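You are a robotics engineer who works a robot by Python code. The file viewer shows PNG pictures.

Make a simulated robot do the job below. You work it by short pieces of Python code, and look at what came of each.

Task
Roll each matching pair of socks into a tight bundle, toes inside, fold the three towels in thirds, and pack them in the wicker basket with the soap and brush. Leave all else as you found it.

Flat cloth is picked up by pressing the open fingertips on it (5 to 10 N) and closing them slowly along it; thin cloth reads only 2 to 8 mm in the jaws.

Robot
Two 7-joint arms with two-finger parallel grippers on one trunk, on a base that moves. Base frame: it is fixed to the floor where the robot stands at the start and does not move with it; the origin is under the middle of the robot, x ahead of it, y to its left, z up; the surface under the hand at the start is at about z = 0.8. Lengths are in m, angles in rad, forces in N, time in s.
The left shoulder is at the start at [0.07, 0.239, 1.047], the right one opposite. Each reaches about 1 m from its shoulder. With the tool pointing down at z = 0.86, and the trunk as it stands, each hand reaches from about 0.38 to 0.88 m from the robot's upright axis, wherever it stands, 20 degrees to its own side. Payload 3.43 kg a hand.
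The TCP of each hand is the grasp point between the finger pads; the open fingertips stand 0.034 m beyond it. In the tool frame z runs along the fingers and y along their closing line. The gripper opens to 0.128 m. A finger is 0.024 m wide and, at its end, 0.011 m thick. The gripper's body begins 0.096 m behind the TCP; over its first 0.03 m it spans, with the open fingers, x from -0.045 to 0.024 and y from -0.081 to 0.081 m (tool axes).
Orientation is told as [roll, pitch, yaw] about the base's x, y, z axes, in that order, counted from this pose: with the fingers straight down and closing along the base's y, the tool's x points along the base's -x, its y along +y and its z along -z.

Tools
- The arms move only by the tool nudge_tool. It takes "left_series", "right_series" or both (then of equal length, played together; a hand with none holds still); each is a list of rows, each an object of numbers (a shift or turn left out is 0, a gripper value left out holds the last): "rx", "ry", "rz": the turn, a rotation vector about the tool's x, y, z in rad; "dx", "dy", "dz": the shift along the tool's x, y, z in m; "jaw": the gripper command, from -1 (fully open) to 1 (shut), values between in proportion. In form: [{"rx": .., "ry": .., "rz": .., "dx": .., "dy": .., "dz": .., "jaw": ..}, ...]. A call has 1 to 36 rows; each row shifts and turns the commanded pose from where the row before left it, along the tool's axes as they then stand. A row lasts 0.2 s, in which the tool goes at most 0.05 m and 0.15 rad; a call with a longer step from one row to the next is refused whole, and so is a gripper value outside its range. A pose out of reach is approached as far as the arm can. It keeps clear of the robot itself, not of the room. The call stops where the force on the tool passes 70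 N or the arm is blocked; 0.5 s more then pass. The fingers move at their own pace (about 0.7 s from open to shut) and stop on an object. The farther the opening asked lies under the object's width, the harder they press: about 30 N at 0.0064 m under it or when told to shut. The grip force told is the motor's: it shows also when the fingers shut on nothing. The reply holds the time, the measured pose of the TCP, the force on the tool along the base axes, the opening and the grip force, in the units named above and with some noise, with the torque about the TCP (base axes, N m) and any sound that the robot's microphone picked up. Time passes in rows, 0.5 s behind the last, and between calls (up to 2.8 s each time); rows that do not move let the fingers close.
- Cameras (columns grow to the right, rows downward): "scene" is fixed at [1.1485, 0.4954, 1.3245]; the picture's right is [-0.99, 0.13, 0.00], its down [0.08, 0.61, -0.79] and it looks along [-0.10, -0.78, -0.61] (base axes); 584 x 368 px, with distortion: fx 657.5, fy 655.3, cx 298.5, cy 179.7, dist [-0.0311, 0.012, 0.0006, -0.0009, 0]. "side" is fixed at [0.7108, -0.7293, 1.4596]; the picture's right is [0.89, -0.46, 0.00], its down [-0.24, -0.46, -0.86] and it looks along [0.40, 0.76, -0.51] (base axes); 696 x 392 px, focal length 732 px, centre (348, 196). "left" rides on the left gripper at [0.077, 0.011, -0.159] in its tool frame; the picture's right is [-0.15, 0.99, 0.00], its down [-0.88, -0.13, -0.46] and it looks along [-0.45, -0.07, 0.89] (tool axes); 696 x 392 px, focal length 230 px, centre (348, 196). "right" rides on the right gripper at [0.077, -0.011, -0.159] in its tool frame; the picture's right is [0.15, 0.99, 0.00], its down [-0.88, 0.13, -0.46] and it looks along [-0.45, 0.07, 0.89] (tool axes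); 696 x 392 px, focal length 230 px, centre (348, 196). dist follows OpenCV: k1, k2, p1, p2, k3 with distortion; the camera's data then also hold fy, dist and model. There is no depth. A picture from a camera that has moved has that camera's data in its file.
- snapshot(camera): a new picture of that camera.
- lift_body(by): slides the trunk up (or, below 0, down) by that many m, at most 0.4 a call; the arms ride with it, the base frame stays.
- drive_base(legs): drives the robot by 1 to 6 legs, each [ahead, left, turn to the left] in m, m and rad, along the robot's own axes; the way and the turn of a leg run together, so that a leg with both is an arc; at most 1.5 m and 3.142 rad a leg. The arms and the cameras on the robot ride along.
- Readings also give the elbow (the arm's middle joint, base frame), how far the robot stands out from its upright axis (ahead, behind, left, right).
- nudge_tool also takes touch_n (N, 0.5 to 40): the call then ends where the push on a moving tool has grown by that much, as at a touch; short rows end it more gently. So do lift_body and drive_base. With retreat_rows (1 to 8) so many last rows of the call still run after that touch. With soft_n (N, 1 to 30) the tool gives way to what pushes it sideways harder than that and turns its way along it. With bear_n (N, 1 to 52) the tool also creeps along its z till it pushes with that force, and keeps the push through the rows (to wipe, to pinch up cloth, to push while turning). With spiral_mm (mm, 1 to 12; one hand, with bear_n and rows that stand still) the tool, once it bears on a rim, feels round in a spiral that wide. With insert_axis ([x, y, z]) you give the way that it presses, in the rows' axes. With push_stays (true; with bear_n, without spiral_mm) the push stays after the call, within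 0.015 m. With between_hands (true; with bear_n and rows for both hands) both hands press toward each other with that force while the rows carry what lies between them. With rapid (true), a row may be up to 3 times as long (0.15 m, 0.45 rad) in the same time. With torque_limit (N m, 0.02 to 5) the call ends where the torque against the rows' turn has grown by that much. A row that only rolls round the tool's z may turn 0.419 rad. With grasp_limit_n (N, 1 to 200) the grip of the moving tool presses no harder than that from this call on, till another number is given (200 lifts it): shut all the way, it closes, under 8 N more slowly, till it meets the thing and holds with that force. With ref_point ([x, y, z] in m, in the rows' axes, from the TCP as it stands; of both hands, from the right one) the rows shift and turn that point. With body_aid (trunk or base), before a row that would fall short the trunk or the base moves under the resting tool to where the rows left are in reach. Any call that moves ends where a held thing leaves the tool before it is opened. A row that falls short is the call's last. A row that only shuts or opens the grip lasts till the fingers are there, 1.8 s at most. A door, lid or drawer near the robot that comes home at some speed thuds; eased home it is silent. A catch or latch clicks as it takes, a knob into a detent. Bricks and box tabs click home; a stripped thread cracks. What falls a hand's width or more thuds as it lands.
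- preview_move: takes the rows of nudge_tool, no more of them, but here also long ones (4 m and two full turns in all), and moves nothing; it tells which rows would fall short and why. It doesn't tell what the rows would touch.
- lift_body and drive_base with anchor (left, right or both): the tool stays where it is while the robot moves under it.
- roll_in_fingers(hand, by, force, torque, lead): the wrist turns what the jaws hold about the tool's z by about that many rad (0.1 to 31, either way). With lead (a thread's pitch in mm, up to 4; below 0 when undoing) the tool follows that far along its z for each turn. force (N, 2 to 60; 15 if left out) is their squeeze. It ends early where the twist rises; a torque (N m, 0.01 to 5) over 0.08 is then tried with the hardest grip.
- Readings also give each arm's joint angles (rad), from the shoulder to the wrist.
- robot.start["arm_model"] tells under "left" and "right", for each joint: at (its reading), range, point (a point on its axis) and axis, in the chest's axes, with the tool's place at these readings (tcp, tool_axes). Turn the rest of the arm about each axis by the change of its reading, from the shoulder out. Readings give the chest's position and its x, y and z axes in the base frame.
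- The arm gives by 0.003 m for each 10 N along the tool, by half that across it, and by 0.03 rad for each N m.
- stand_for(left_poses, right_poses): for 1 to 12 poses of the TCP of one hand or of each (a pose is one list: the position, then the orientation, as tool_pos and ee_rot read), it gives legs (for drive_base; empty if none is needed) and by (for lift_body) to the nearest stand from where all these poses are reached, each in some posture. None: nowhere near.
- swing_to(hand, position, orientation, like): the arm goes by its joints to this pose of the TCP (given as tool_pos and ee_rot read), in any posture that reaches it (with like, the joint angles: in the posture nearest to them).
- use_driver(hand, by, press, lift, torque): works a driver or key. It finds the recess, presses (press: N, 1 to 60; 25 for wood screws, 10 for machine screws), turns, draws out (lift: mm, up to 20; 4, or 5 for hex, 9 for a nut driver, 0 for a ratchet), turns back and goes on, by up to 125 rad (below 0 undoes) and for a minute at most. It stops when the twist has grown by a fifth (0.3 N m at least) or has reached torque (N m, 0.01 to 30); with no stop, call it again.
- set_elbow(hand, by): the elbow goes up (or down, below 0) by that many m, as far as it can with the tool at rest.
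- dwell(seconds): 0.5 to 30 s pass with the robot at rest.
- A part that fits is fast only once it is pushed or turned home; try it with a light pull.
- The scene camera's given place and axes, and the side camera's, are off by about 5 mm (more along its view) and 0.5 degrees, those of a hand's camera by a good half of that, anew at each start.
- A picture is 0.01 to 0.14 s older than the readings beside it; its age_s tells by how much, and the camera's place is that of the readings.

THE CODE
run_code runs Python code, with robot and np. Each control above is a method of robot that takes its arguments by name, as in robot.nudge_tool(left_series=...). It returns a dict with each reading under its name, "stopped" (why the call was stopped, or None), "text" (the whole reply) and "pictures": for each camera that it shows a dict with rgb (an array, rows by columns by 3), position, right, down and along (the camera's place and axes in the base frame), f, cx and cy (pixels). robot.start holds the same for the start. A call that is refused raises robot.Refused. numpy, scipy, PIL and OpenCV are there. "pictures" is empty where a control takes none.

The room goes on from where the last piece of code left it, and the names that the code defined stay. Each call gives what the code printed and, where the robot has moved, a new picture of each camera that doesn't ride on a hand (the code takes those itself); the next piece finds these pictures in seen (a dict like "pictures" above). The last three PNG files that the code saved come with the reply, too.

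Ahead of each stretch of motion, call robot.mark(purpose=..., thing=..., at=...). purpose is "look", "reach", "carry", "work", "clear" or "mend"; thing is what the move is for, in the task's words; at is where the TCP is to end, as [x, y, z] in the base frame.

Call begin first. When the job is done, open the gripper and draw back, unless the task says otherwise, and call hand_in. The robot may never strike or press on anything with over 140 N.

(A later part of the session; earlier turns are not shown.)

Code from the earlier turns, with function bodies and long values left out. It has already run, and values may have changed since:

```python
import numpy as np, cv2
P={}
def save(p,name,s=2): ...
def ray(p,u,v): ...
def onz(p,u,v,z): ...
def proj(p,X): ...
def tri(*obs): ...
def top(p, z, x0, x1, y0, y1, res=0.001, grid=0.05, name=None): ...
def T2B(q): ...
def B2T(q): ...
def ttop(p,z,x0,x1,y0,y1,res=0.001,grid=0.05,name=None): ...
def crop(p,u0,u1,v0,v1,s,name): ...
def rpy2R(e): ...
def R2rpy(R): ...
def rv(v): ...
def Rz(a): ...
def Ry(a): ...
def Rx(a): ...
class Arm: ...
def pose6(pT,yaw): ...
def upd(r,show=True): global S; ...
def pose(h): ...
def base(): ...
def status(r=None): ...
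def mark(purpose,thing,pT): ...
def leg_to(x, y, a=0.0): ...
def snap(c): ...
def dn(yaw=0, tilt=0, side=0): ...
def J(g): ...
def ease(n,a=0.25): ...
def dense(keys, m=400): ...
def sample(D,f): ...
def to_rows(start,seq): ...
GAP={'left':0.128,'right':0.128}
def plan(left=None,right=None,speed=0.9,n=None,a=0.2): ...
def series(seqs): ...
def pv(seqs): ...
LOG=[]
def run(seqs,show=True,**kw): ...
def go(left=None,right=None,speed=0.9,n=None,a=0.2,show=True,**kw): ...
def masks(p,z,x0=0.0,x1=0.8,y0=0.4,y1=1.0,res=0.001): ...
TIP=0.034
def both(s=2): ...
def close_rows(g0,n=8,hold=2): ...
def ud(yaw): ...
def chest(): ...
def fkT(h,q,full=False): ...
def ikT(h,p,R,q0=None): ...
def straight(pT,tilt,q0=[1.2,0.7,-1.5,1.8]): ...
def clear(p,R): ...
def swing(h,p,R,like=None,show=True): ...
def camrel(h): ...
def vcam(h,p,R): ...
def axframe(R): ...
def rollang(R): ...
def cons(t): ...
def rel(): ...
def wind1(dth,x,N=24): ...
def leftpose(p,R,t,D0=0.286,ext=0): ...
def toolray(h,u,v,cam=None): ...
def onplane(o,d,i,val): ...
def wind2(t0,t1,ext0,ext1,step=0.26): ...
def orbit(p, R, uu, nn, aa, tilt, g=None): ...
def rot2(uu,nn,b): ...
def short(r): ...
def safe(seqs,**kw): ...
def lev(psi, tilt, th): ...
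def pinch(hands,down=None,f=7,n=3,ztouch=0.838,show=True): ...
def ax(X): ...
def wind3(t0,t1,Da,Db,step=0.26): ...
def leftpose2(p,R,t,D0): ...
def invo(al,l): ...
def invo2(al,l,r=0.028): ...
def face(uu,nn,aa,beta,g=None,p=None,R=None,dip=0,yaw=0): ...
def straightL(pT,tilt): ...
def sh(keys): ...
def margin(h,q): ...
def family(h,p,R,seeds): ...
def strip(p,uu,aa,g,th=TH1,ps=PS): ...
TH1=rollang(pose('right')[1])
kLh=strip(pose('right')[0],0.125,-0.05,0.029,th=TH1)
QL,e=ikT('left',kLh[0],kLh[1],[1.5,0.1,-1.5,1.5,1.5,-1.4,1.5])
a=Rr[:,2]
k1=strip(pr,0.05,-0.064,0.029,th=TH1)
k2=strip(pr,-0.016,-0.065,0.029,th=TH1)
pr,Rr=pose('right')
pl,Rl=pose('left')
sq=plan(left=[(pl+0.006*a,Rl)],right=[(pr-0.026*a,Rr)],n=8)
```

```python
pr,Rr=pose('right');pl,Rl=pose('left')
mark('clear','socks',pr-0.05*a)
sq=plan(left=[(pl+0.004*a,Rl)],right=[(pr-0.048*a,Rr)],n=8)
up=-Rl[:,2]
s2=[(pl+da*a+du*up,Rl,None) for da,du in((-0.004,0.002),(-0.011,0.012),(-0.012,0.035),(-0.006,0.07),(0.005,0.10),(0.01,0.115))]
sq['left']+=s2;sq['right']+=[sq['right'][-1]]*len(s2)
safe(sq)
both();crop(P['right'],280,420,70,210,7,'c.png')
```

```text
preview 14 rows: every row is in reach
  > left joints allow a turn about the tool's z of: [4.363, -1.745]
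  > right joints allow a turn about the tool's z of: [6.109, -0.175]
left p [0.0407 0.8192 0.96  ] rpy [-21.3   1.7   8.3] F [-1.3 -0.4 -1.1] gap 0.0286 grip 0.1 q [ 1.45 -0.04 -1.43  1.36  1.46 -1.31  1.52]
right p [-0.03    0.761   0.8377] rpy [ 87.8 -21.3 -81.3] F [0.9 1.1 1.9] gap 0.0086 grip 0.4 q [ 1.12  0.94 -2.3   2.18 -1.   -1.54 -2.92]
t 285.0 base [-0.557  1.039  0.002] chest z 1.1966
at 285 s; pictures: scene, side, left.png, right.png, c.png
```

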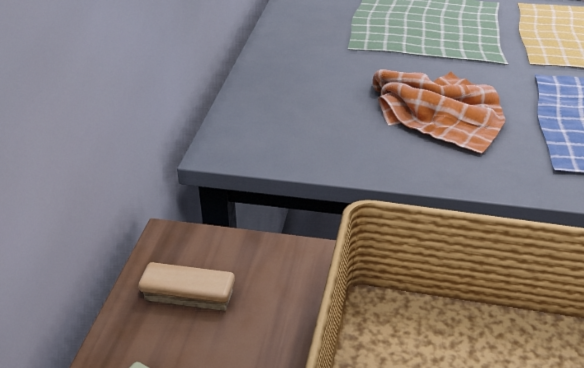

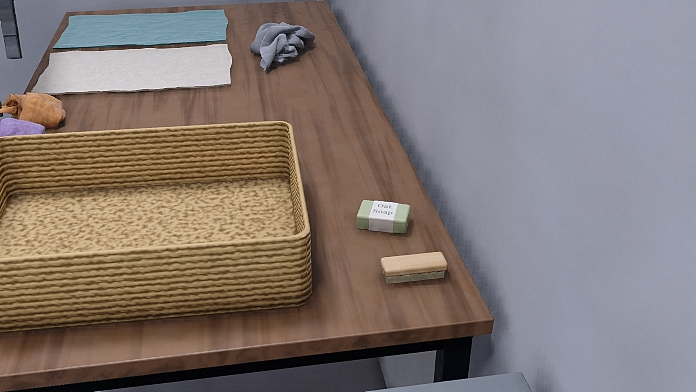

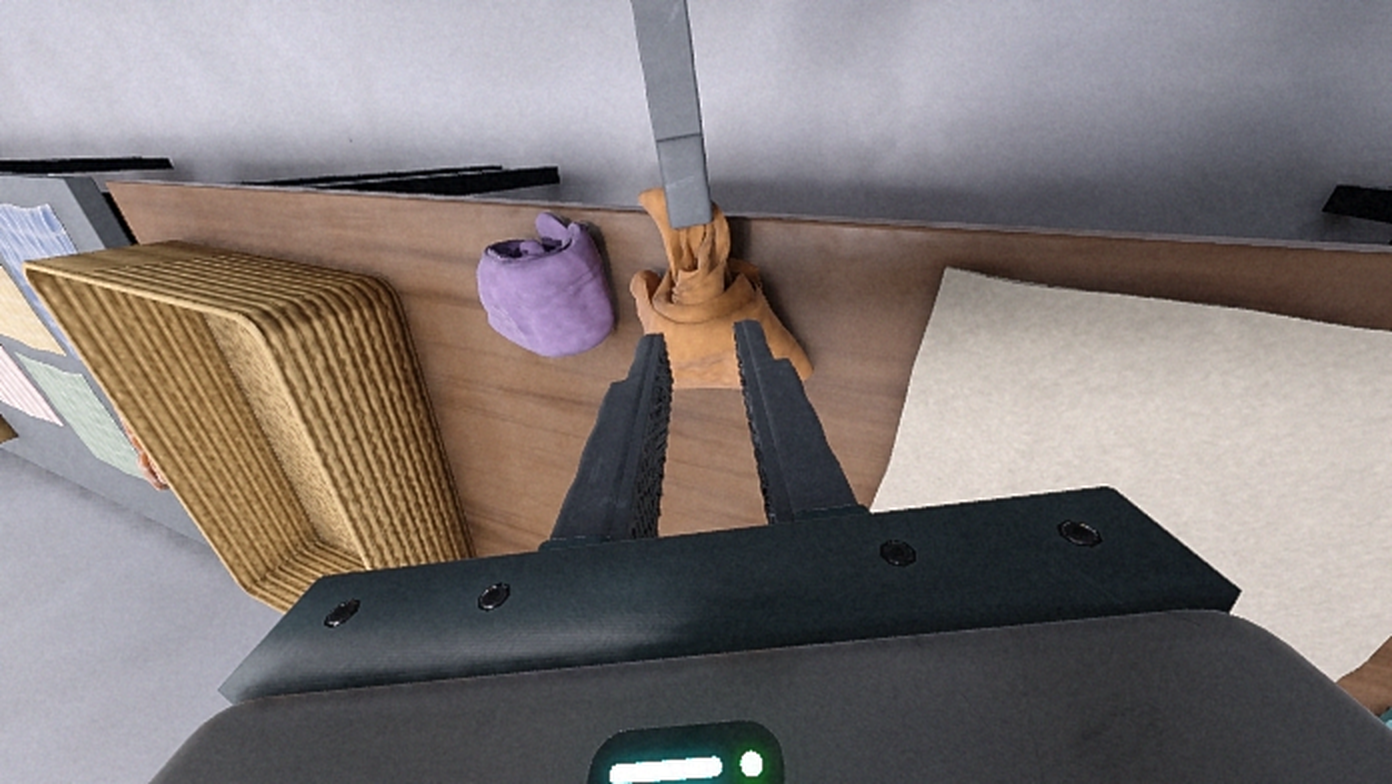

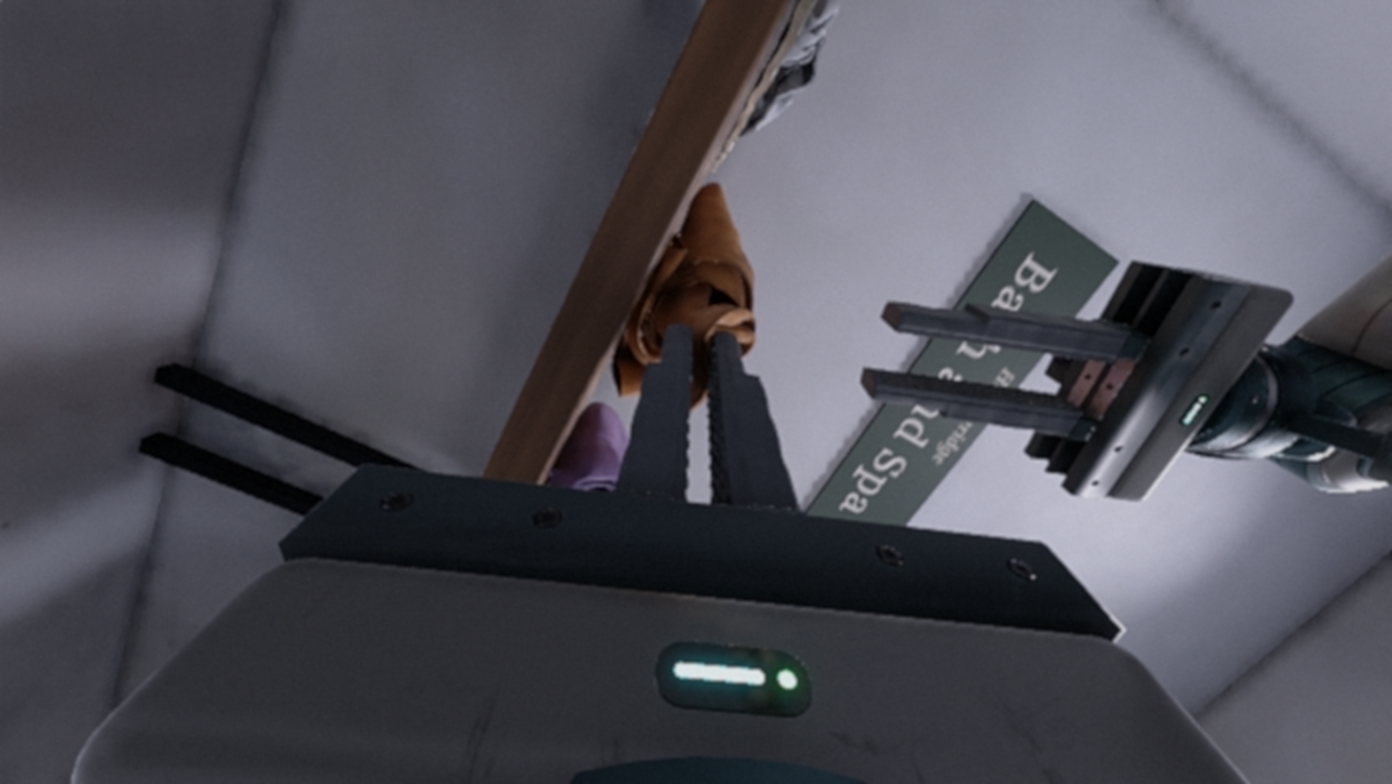

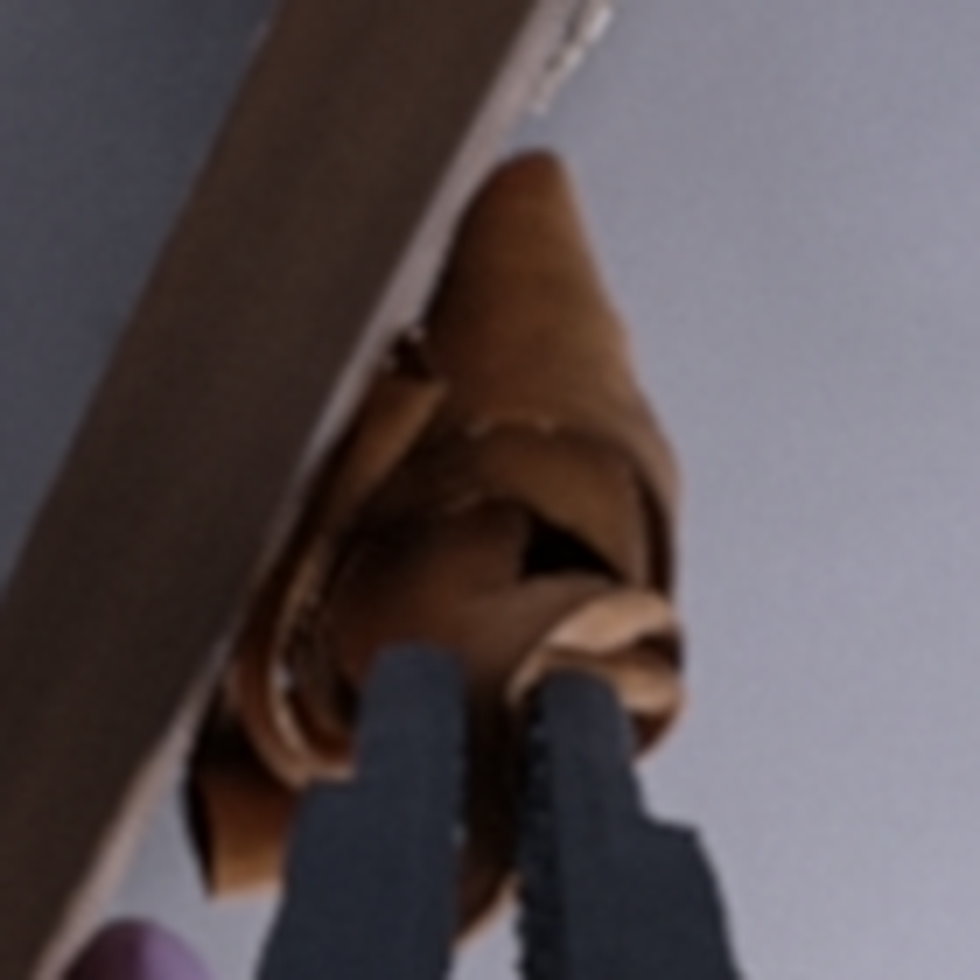

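```python
status()
both()
snap('side'); snap('scene')
ttop(P['side'],0.82,-0.1,0.3,0.55,0.95,name='top.png')
import inspect
```

```text
left p [0.0407 0.8192 0.96  ] rpy [-21.3   1.7   8.3] F [-1.3 -0.4 -1.1] gap 0.0286 grip 0.1 q [ 1.45 -0.04 -1.43  1.36  1.46 -1.31  1.52]
right p [-0.03    0.761   0.8377] rpy [ 87.8 -21.3 -81.3] F [0.9 1.1 1.9] gap 0.0086 grip 0.4 q [ 1.12  0.94 -2.3   2.18 -1.   -1.54 -2.92]
t 285.0 base [-0.557  1.039  0.002] chest z 1.1966
at 285 s; pictures: left.png, right.png, top.png
```

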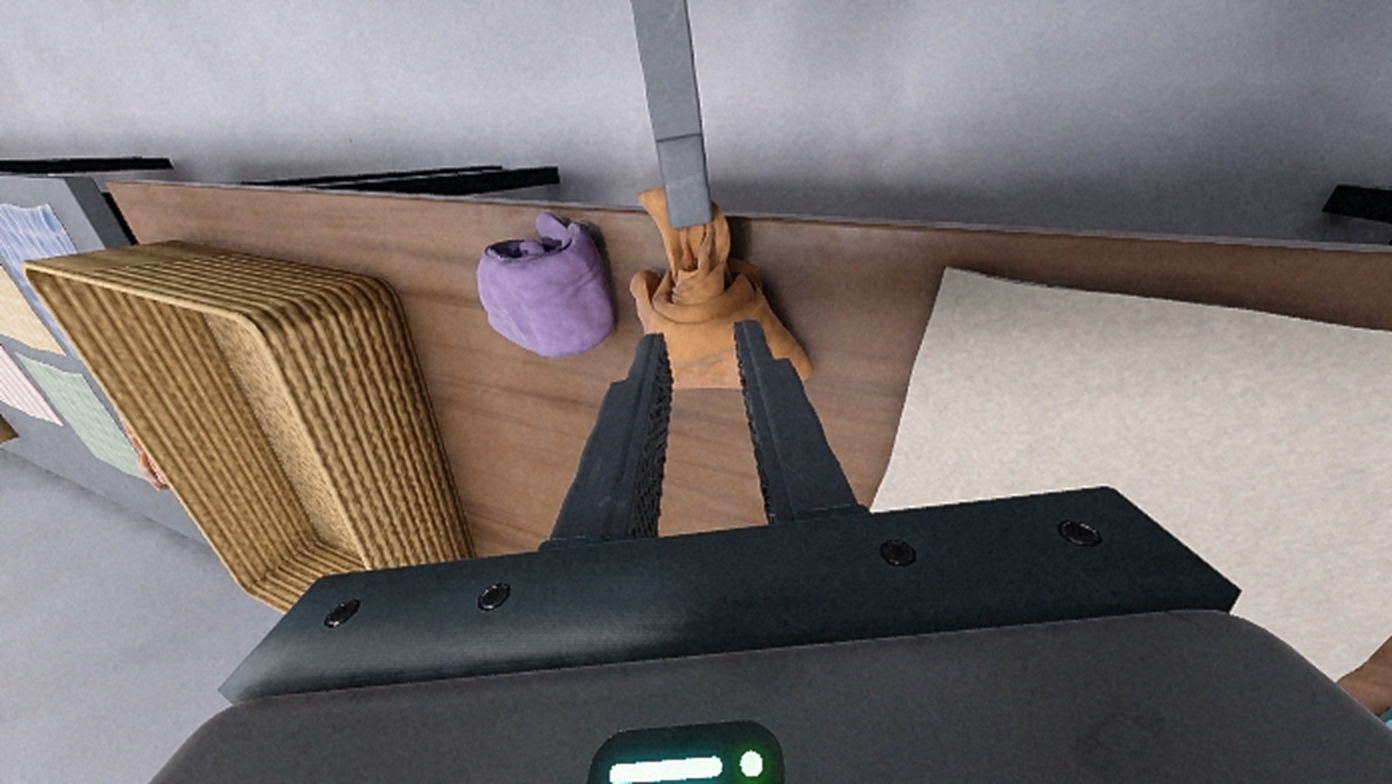

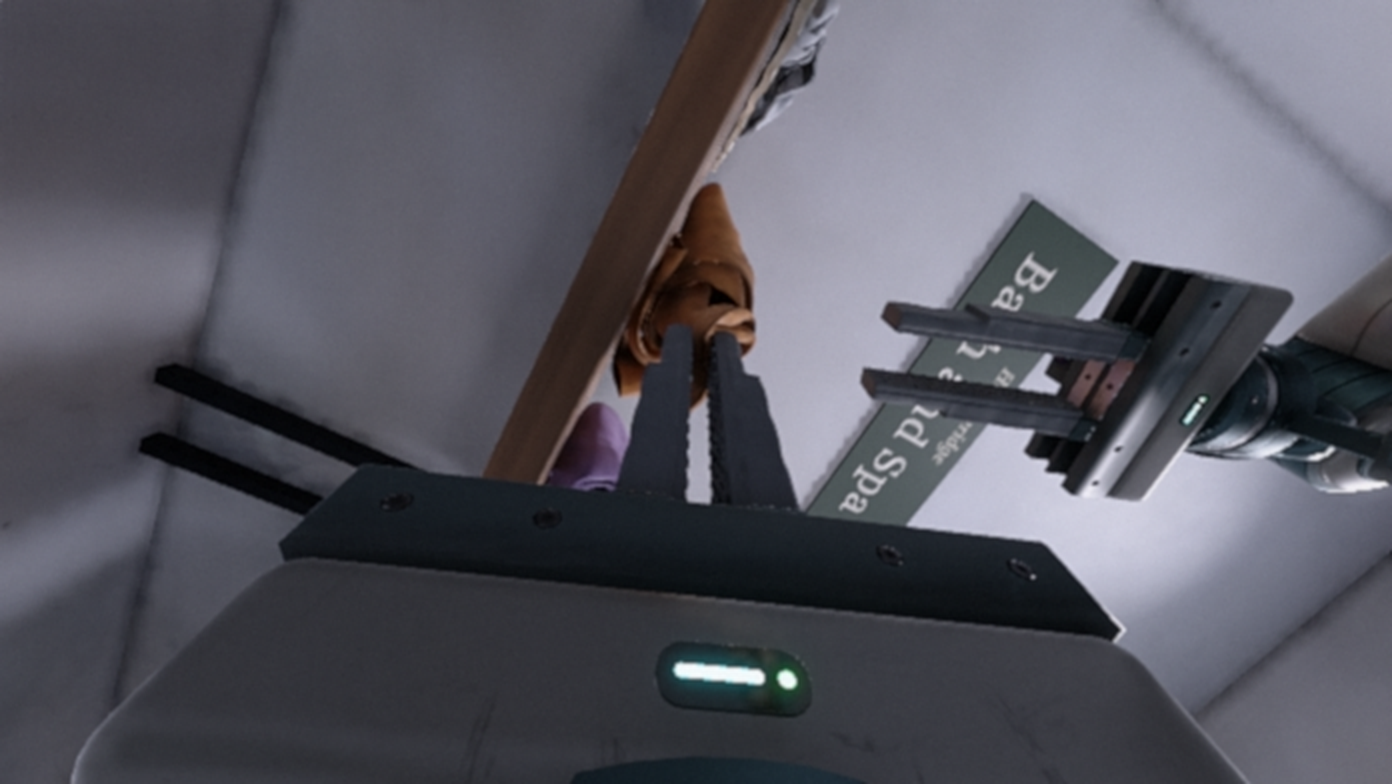

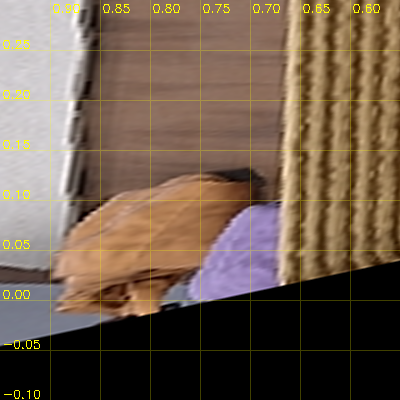

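```python
crop(P['left'],290,430,80,210,7,'a.png')
crop(P['right'],290,400,80,230,7,'b.png')
ttop(P['left'],0.835,-0.06,0.2,0.55,0.9,res=0.0004,grid=0.02,name='top.png')
```

```text
at 285 s; pictures: a.png, b.png, top.png
```

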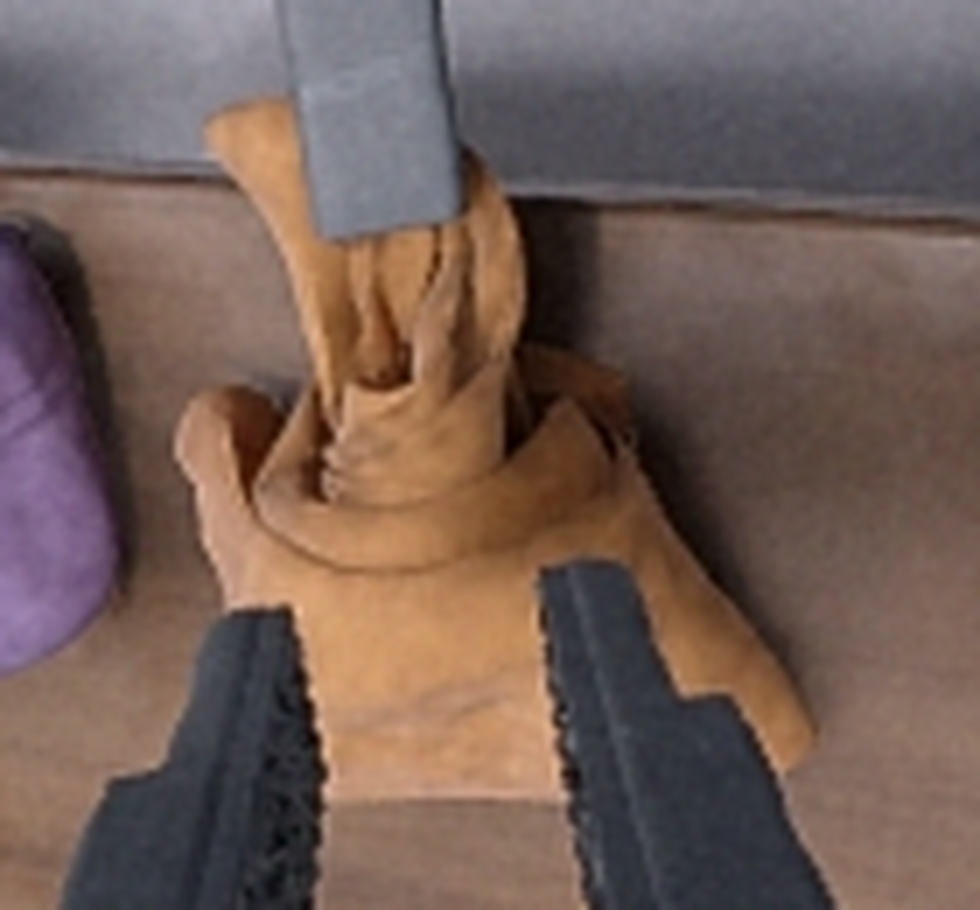

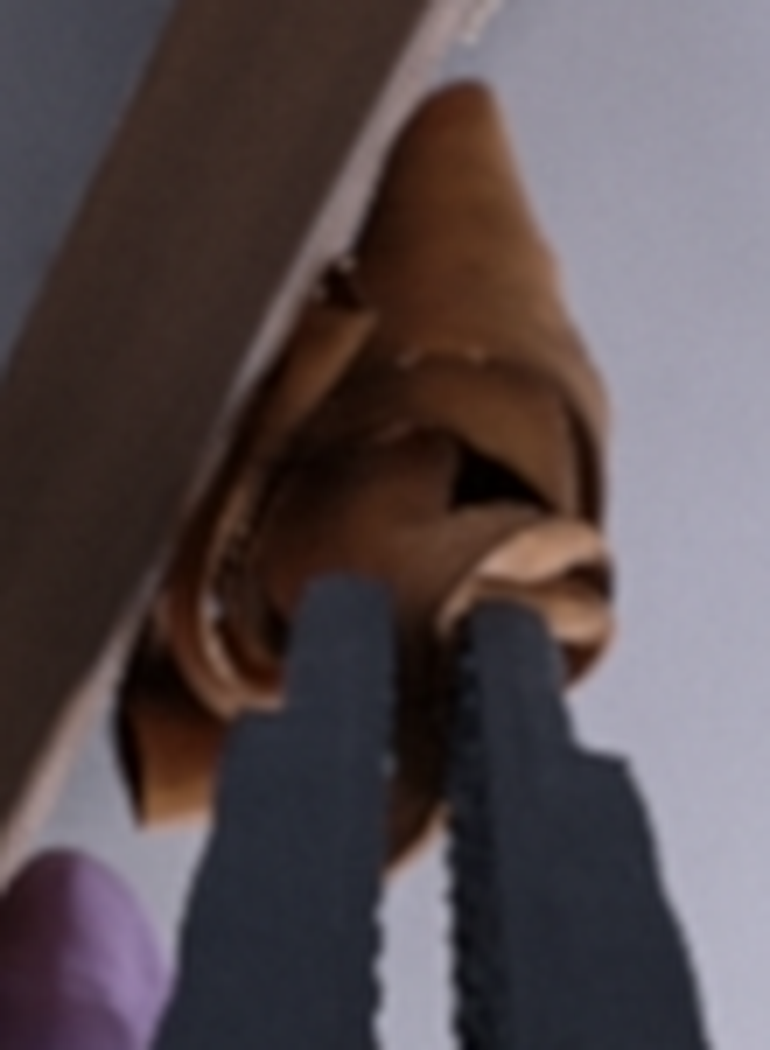

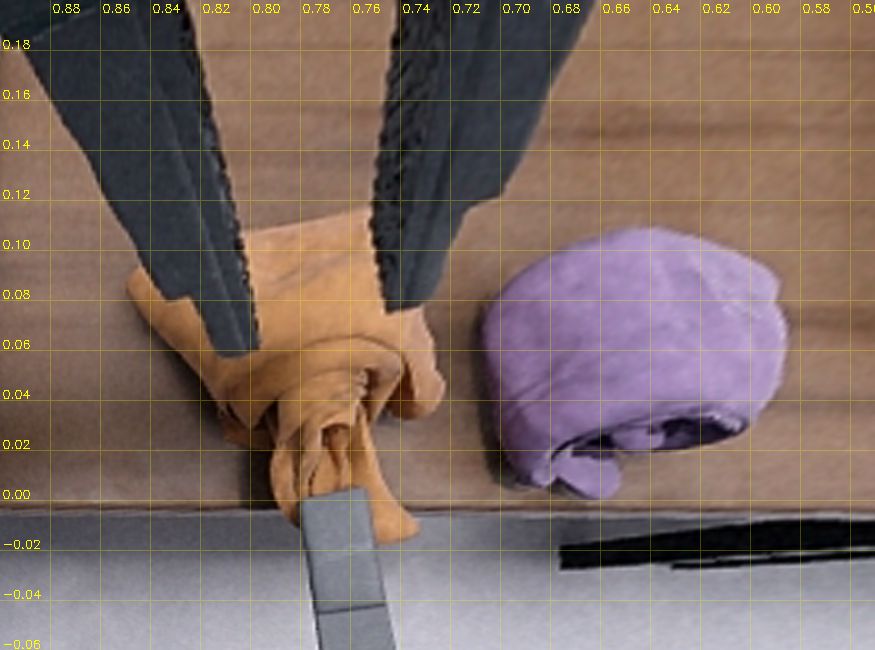

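```python
mark('mend','orange sock roll',[0.145,0.79,0.838])
RL=dn(10,0,0)
sq=plan(left=[([0.12,0.80,0.945],dn(10,0,-6),0.036),([0.146,0.792,0.90],RL,0.036),([0.146,0.792,0.8385],RL,0.036)],speed=0.6)
safe(sq)
both()
crop(P['left'],270,450,60,230,6,'a.png')
```

```text
preview 9 rows: left hand would fall short: row 5, 6, 7, 8 (row 5: joint 2 at its end (1 is at the shoulder); short by 0.023 m and 0.052 rad; no clear posture reaches the last pose from here; it does with the base 0.071 m ahead and -0.071 to the left; it does with the tool turned by [-0.419, -0.314, 0.0] rad about the base axes; with body_aid the robot looks for a place from which the rows are in reach)
Traceback (most recent call last):
  File "code77", line 4, in <module>
    safe(sq)
    ~~~~^^^^
  File "code29", line 5, in safe
    if short(r): raise RuntimeError('not in reach')
                 ^^^^^^^^^^^^^^^^^^^^^^^^^^^^^^^^^^
RuntimeError: not in reach
at 285 s; pictures: scene, side
```

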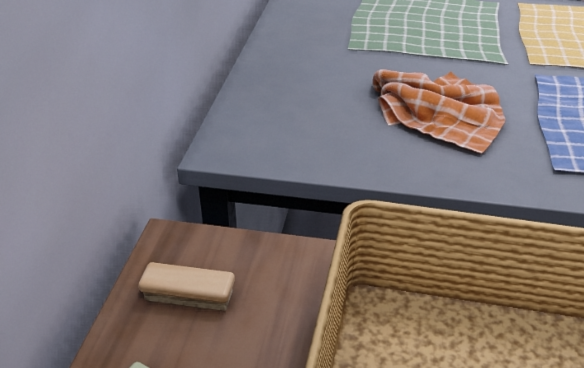

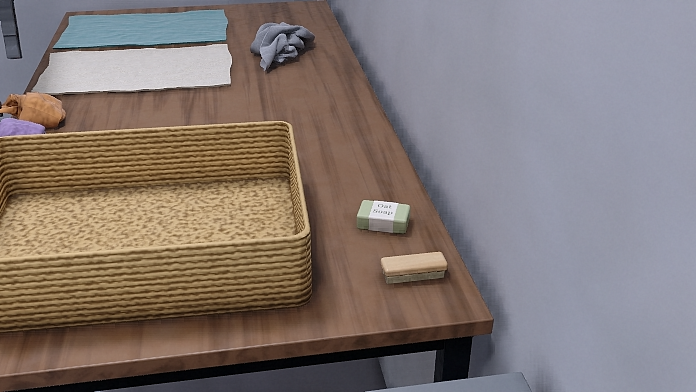

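```python
def lstop(side,tilt,x=0.146,y=0.79,g=0.03,yaw=8):
    R=dn(yaw,tilt,side);tip=np.array([x,y,0.803+abs(np.sin(np.radians(side)))*(g/2+0.011)+0.012*np.sin(np.radians(abs(tilt)))])
    p=tip-TIP*R[:,2]
    return [(p+[-0.03,0.01,0.10],R,g),(p+[0,0.0,0.06],R,g),(p,R,g)]
print(pose('left'))
for side,tilt in[(-21,0),(-21,10),(-26,10),(-26,18),(-30,15)]:
    ks=lstop(side,tilt);print(side,tilt,ks[-1][0]);r=pv(plan(left=ks,speed=0.6))
```

```text
(array([0.0406857 , 0.81916551, 0.96      ]), array([[-0.98903224, -0.14557875,  0.0249409 ],
       [-0.14462189,  0.92022196, -0.36369776],
       [ 0.0299955 , -0.36331581, -0.93118306]]))
-21 0 [0.14430424 0.80206593 0.8440593 ]
preview 8 rows: every row is in reach
-21 10 [0.13884599 0.80129882 0.84566085]
preview 8 rows: every row is in reach
-26 10 [0.13867081 0.80402104 0.84657617]
preview 8 rows: every row is in reach
-26 18 [0.13457433 0.80344532 0.84716919]
preview 10 rows: every row is in reach
-30 15 [0.13608733 0.80577393 0.84754738]
preview 10 rows: every row is in reach
at 285 s; pictures: scene, side
```

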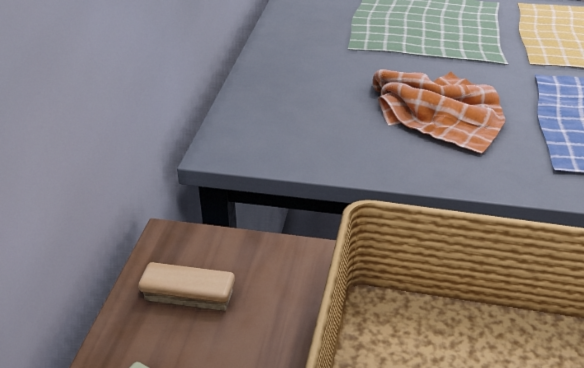

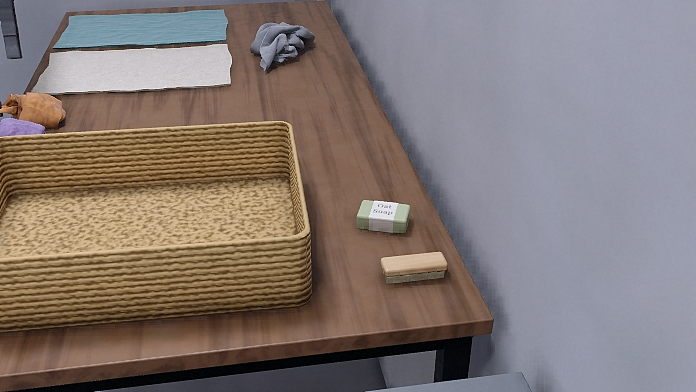

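```python
ks=lstop(-21,4,x=0.146,y=0.782,g=0.03)
mark('mend','orange sock roll',ks[-1][0])
safe(plan(left=ks,speed=0.6))
both()
ttop(P['left'],0.83,-0.06,0.2,0.65,0.9,res=0.0004,grid=0.02,name='top.png')
```

```text
preview 8 rows: every row is in reach
  > left joints allow a turn about the tool's z of: [4.014, -1.92]
left p [0.1431 0.7931 0.8444] rpy [-21.3  -3.9   7.7] F [-1.8 -0.3 -0.6] gap 0.0286 grip 0.0 q [ 1.32 -0.24 -1.47  0.77  1.39 -1.14  1.1 ]
right p [-0.03    0.761   0.8378] rpy [ 87.8 -21.3 -81.3] F [1.5 1.4 2. ] gap 0.0086 grip 0.7 q [ 1.12  0.94 -2.3   2.18 -1.   -1.54 -2.92]
t 287.1 base [-0.557  1.039  0.002] chest z 1.198
at 287 s; pictures: scene, side, left.png, right.png, top.png
```

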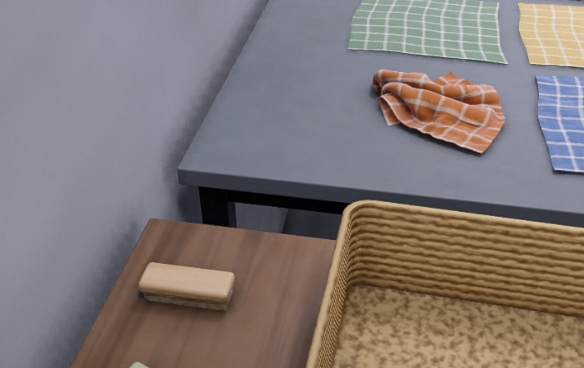

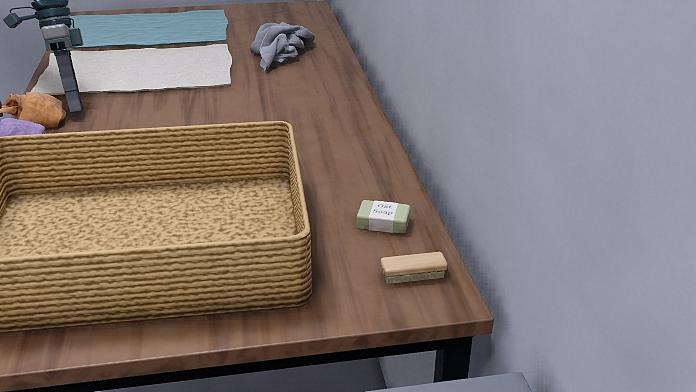

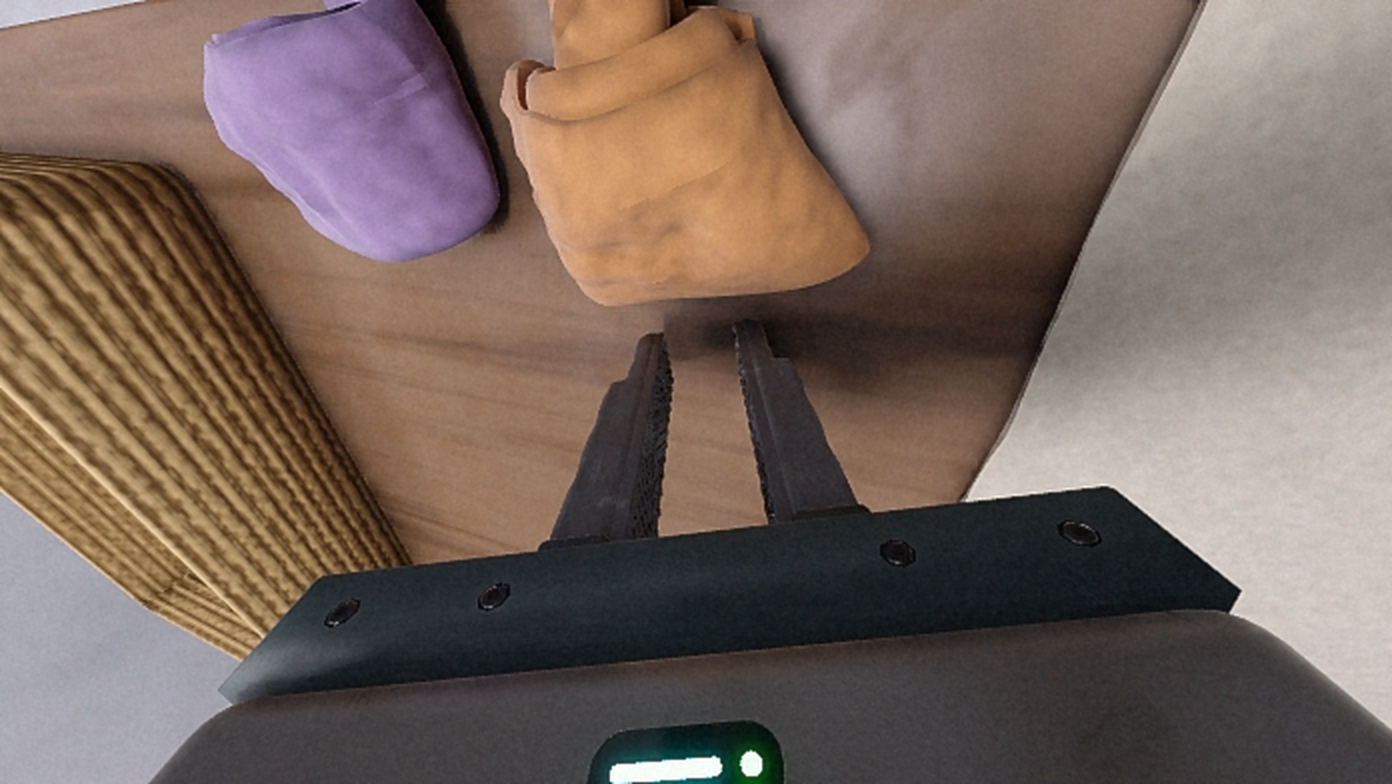

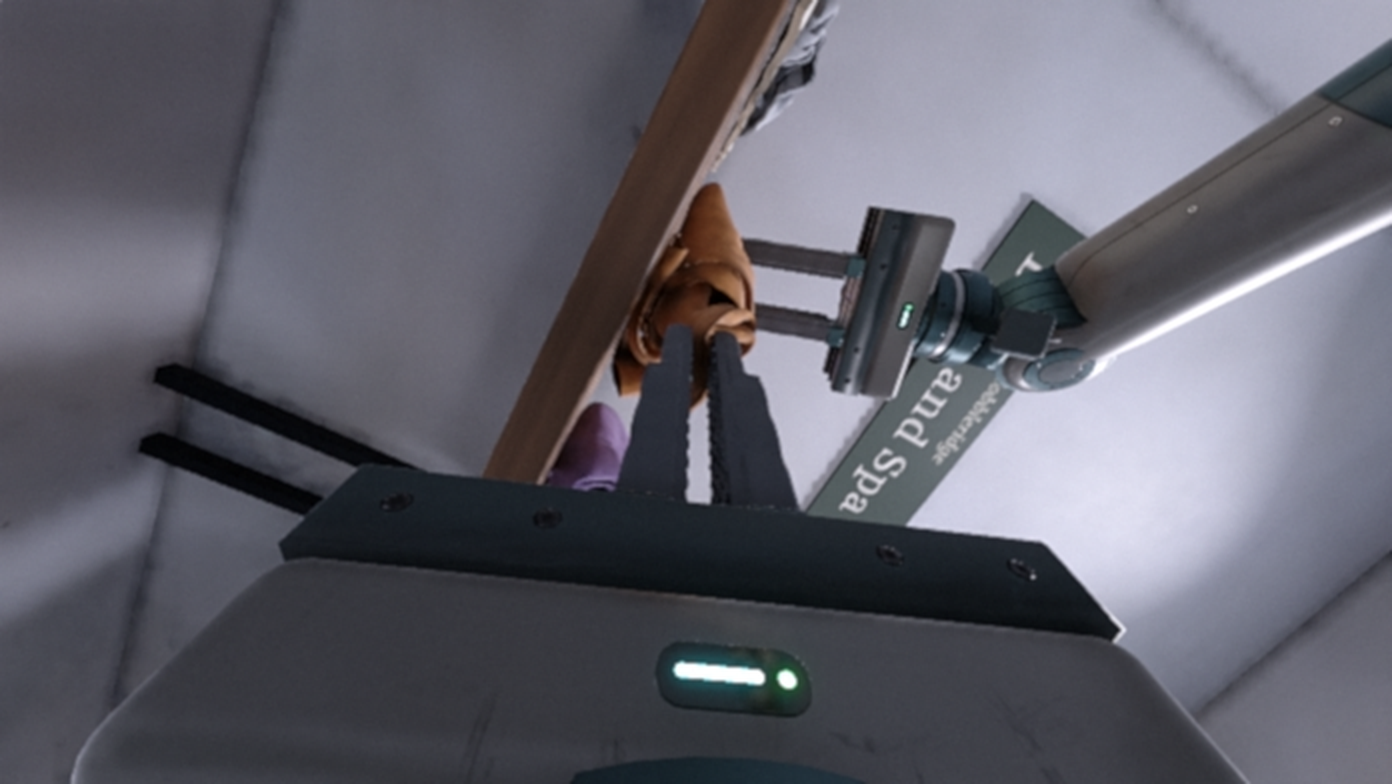

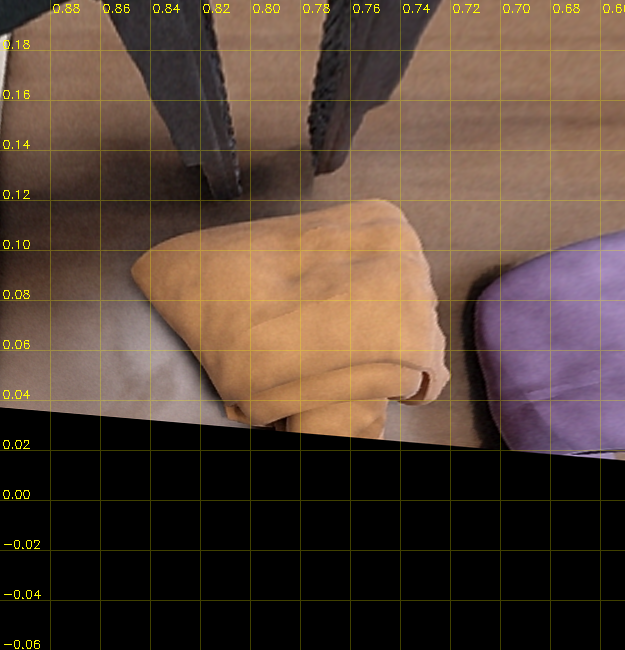

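```python
p,R=pose('right');a=R[:,2]
tgt=p+a*0.07+np.array([0,0,-0.001])
mark('mend','orange sock roll',tgt)
seq={'right':[(p,R,0.0)]+[(p+(tgt-p)*w,R,0.0) for w in np.linspace(0,1,9)[1:]]}
r=pv(seq)
if not short(r):
    r=run(seq,touch_n=14)
    print(r['stopped'])
both()
ttop(P['left'],0.83,-0.06,0.2,0.65,0.9,res=0.0004,grid=0.02,name='top.png')
```

```text
preview 9 rows: every row is in reach
  > right joints allow a turn about the tool's z of: [6.283, -0.175]
left p [0.1432 0.7929 0.8445] rpy [-21.3  -3.9   7.8] F [-0.8  0.3 -0.7] gap 0.0286 grip 0.0 q [ 1.32 -0.24 -1.47  0.78  1.39 -1.14  1.1 ]
right p [0.0393 0.7704 0.8345] rpy [ 87.8 -21.3 -81.3] F [-0.3  1.6  2.8] gap 0.0044 grip 21.7 q [ 1.18  0.88 -2.25  2.05 -0.89 -1.44 -2.87]
t 290.9 base [-0.557  1.039  0.002] chest z 1.1966
None
at 291 s; pictures: scene, side, left.png, right.png, top.png
```

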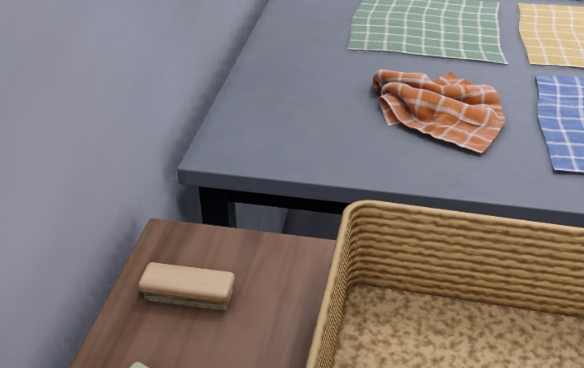

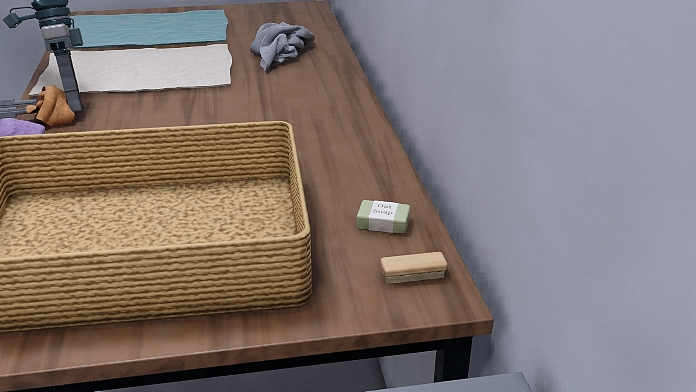

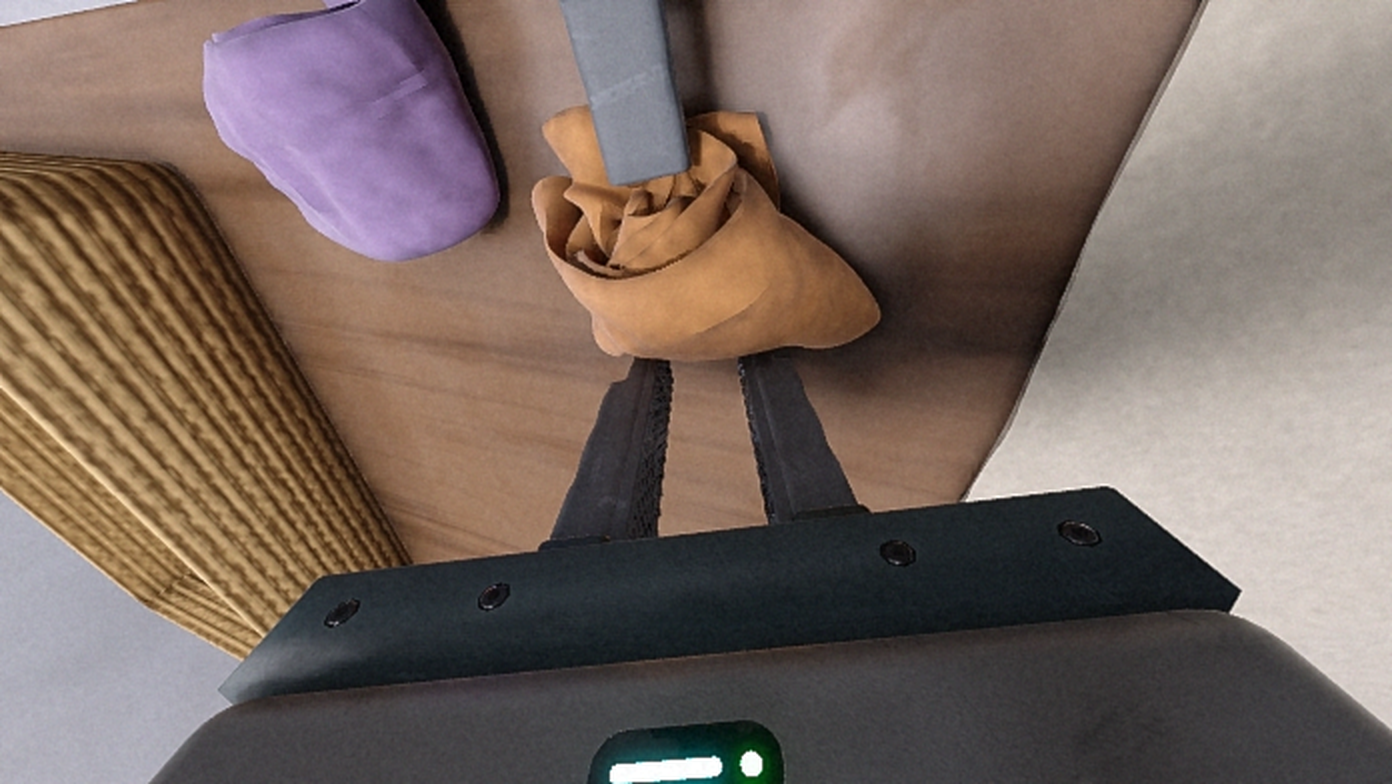

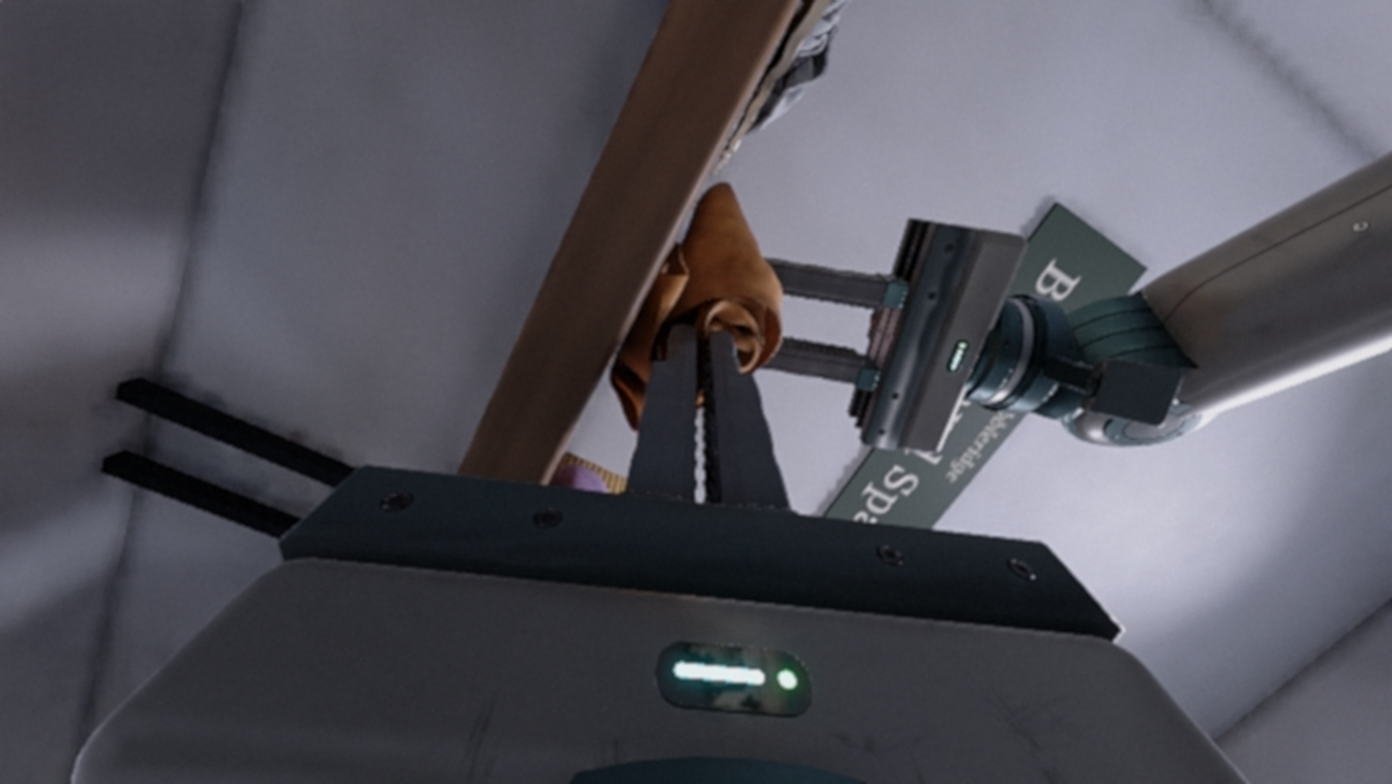

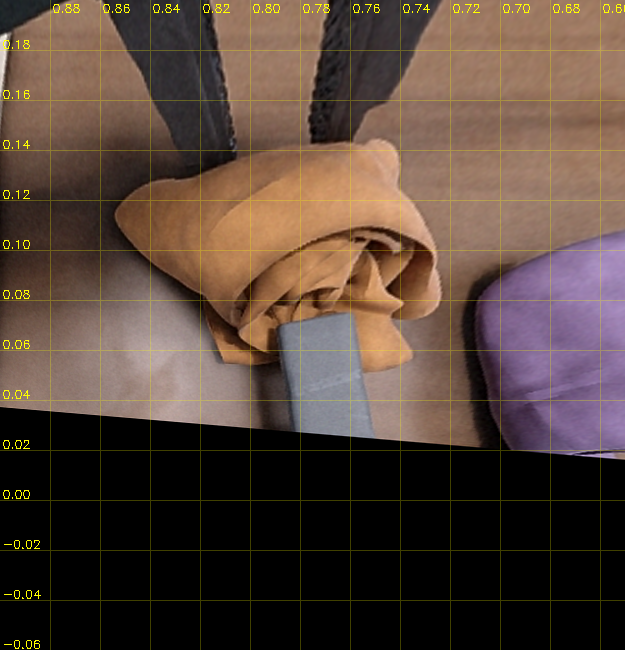

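```python
snap('side')
crop(P['side'],0,110,60,150,9,'a.png')
crop(P['right'],290,410,80,230,7,'b.png')
crop(P['left'],250,450,40,200,6,'c.png')
print([ (round(l['time'],1) if 'time' in l else None, round(l['right_joints'][6],2) if 'right_joints' in l else None) for l in LOG[-40:]])
print(list(LOG[-1].keys()))
```

```text
[(None, None), (None, None), (None, None), (None, None), (None, None), (None, None), (None, None), (None, None), (None, None), (None, None), (None, None), (None, None), (None, None), (None, None), (None, None), (None, None), (None, None), (None, None), (None, None), (None, None), (None, None), (None, None), (None, None), (None, None), (None, None), (None, None), (None, None), (None, None), (None, None), (None, None), (None, None), (None, None), (None, None), (None, None), (None, None), (None, None), (None, None), (None, None), (None, None)]
['stopped', 'text', 'clock', 'left_tool_pos', 'left_ee_rot', 'left_force', 'left_ft_torque', 'left_finger_gap', 'left_grip_force', 'left_joint angles', 'left_elbow', 'right_tool_pos', 'right_ee_rot', 'right_force', 'right_ft_torque', 'right_finger_gap', 'right_grip_force', 'right_joint angles', 'right_elbow', "right joints allow a turn about the tool's z of", 'trunk travel left (down, up)', 'robot x, y, heading', 'stands out', 'chest position', 'chest axes']
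at 291 s; pictures: a.png, b.png, c.png
```

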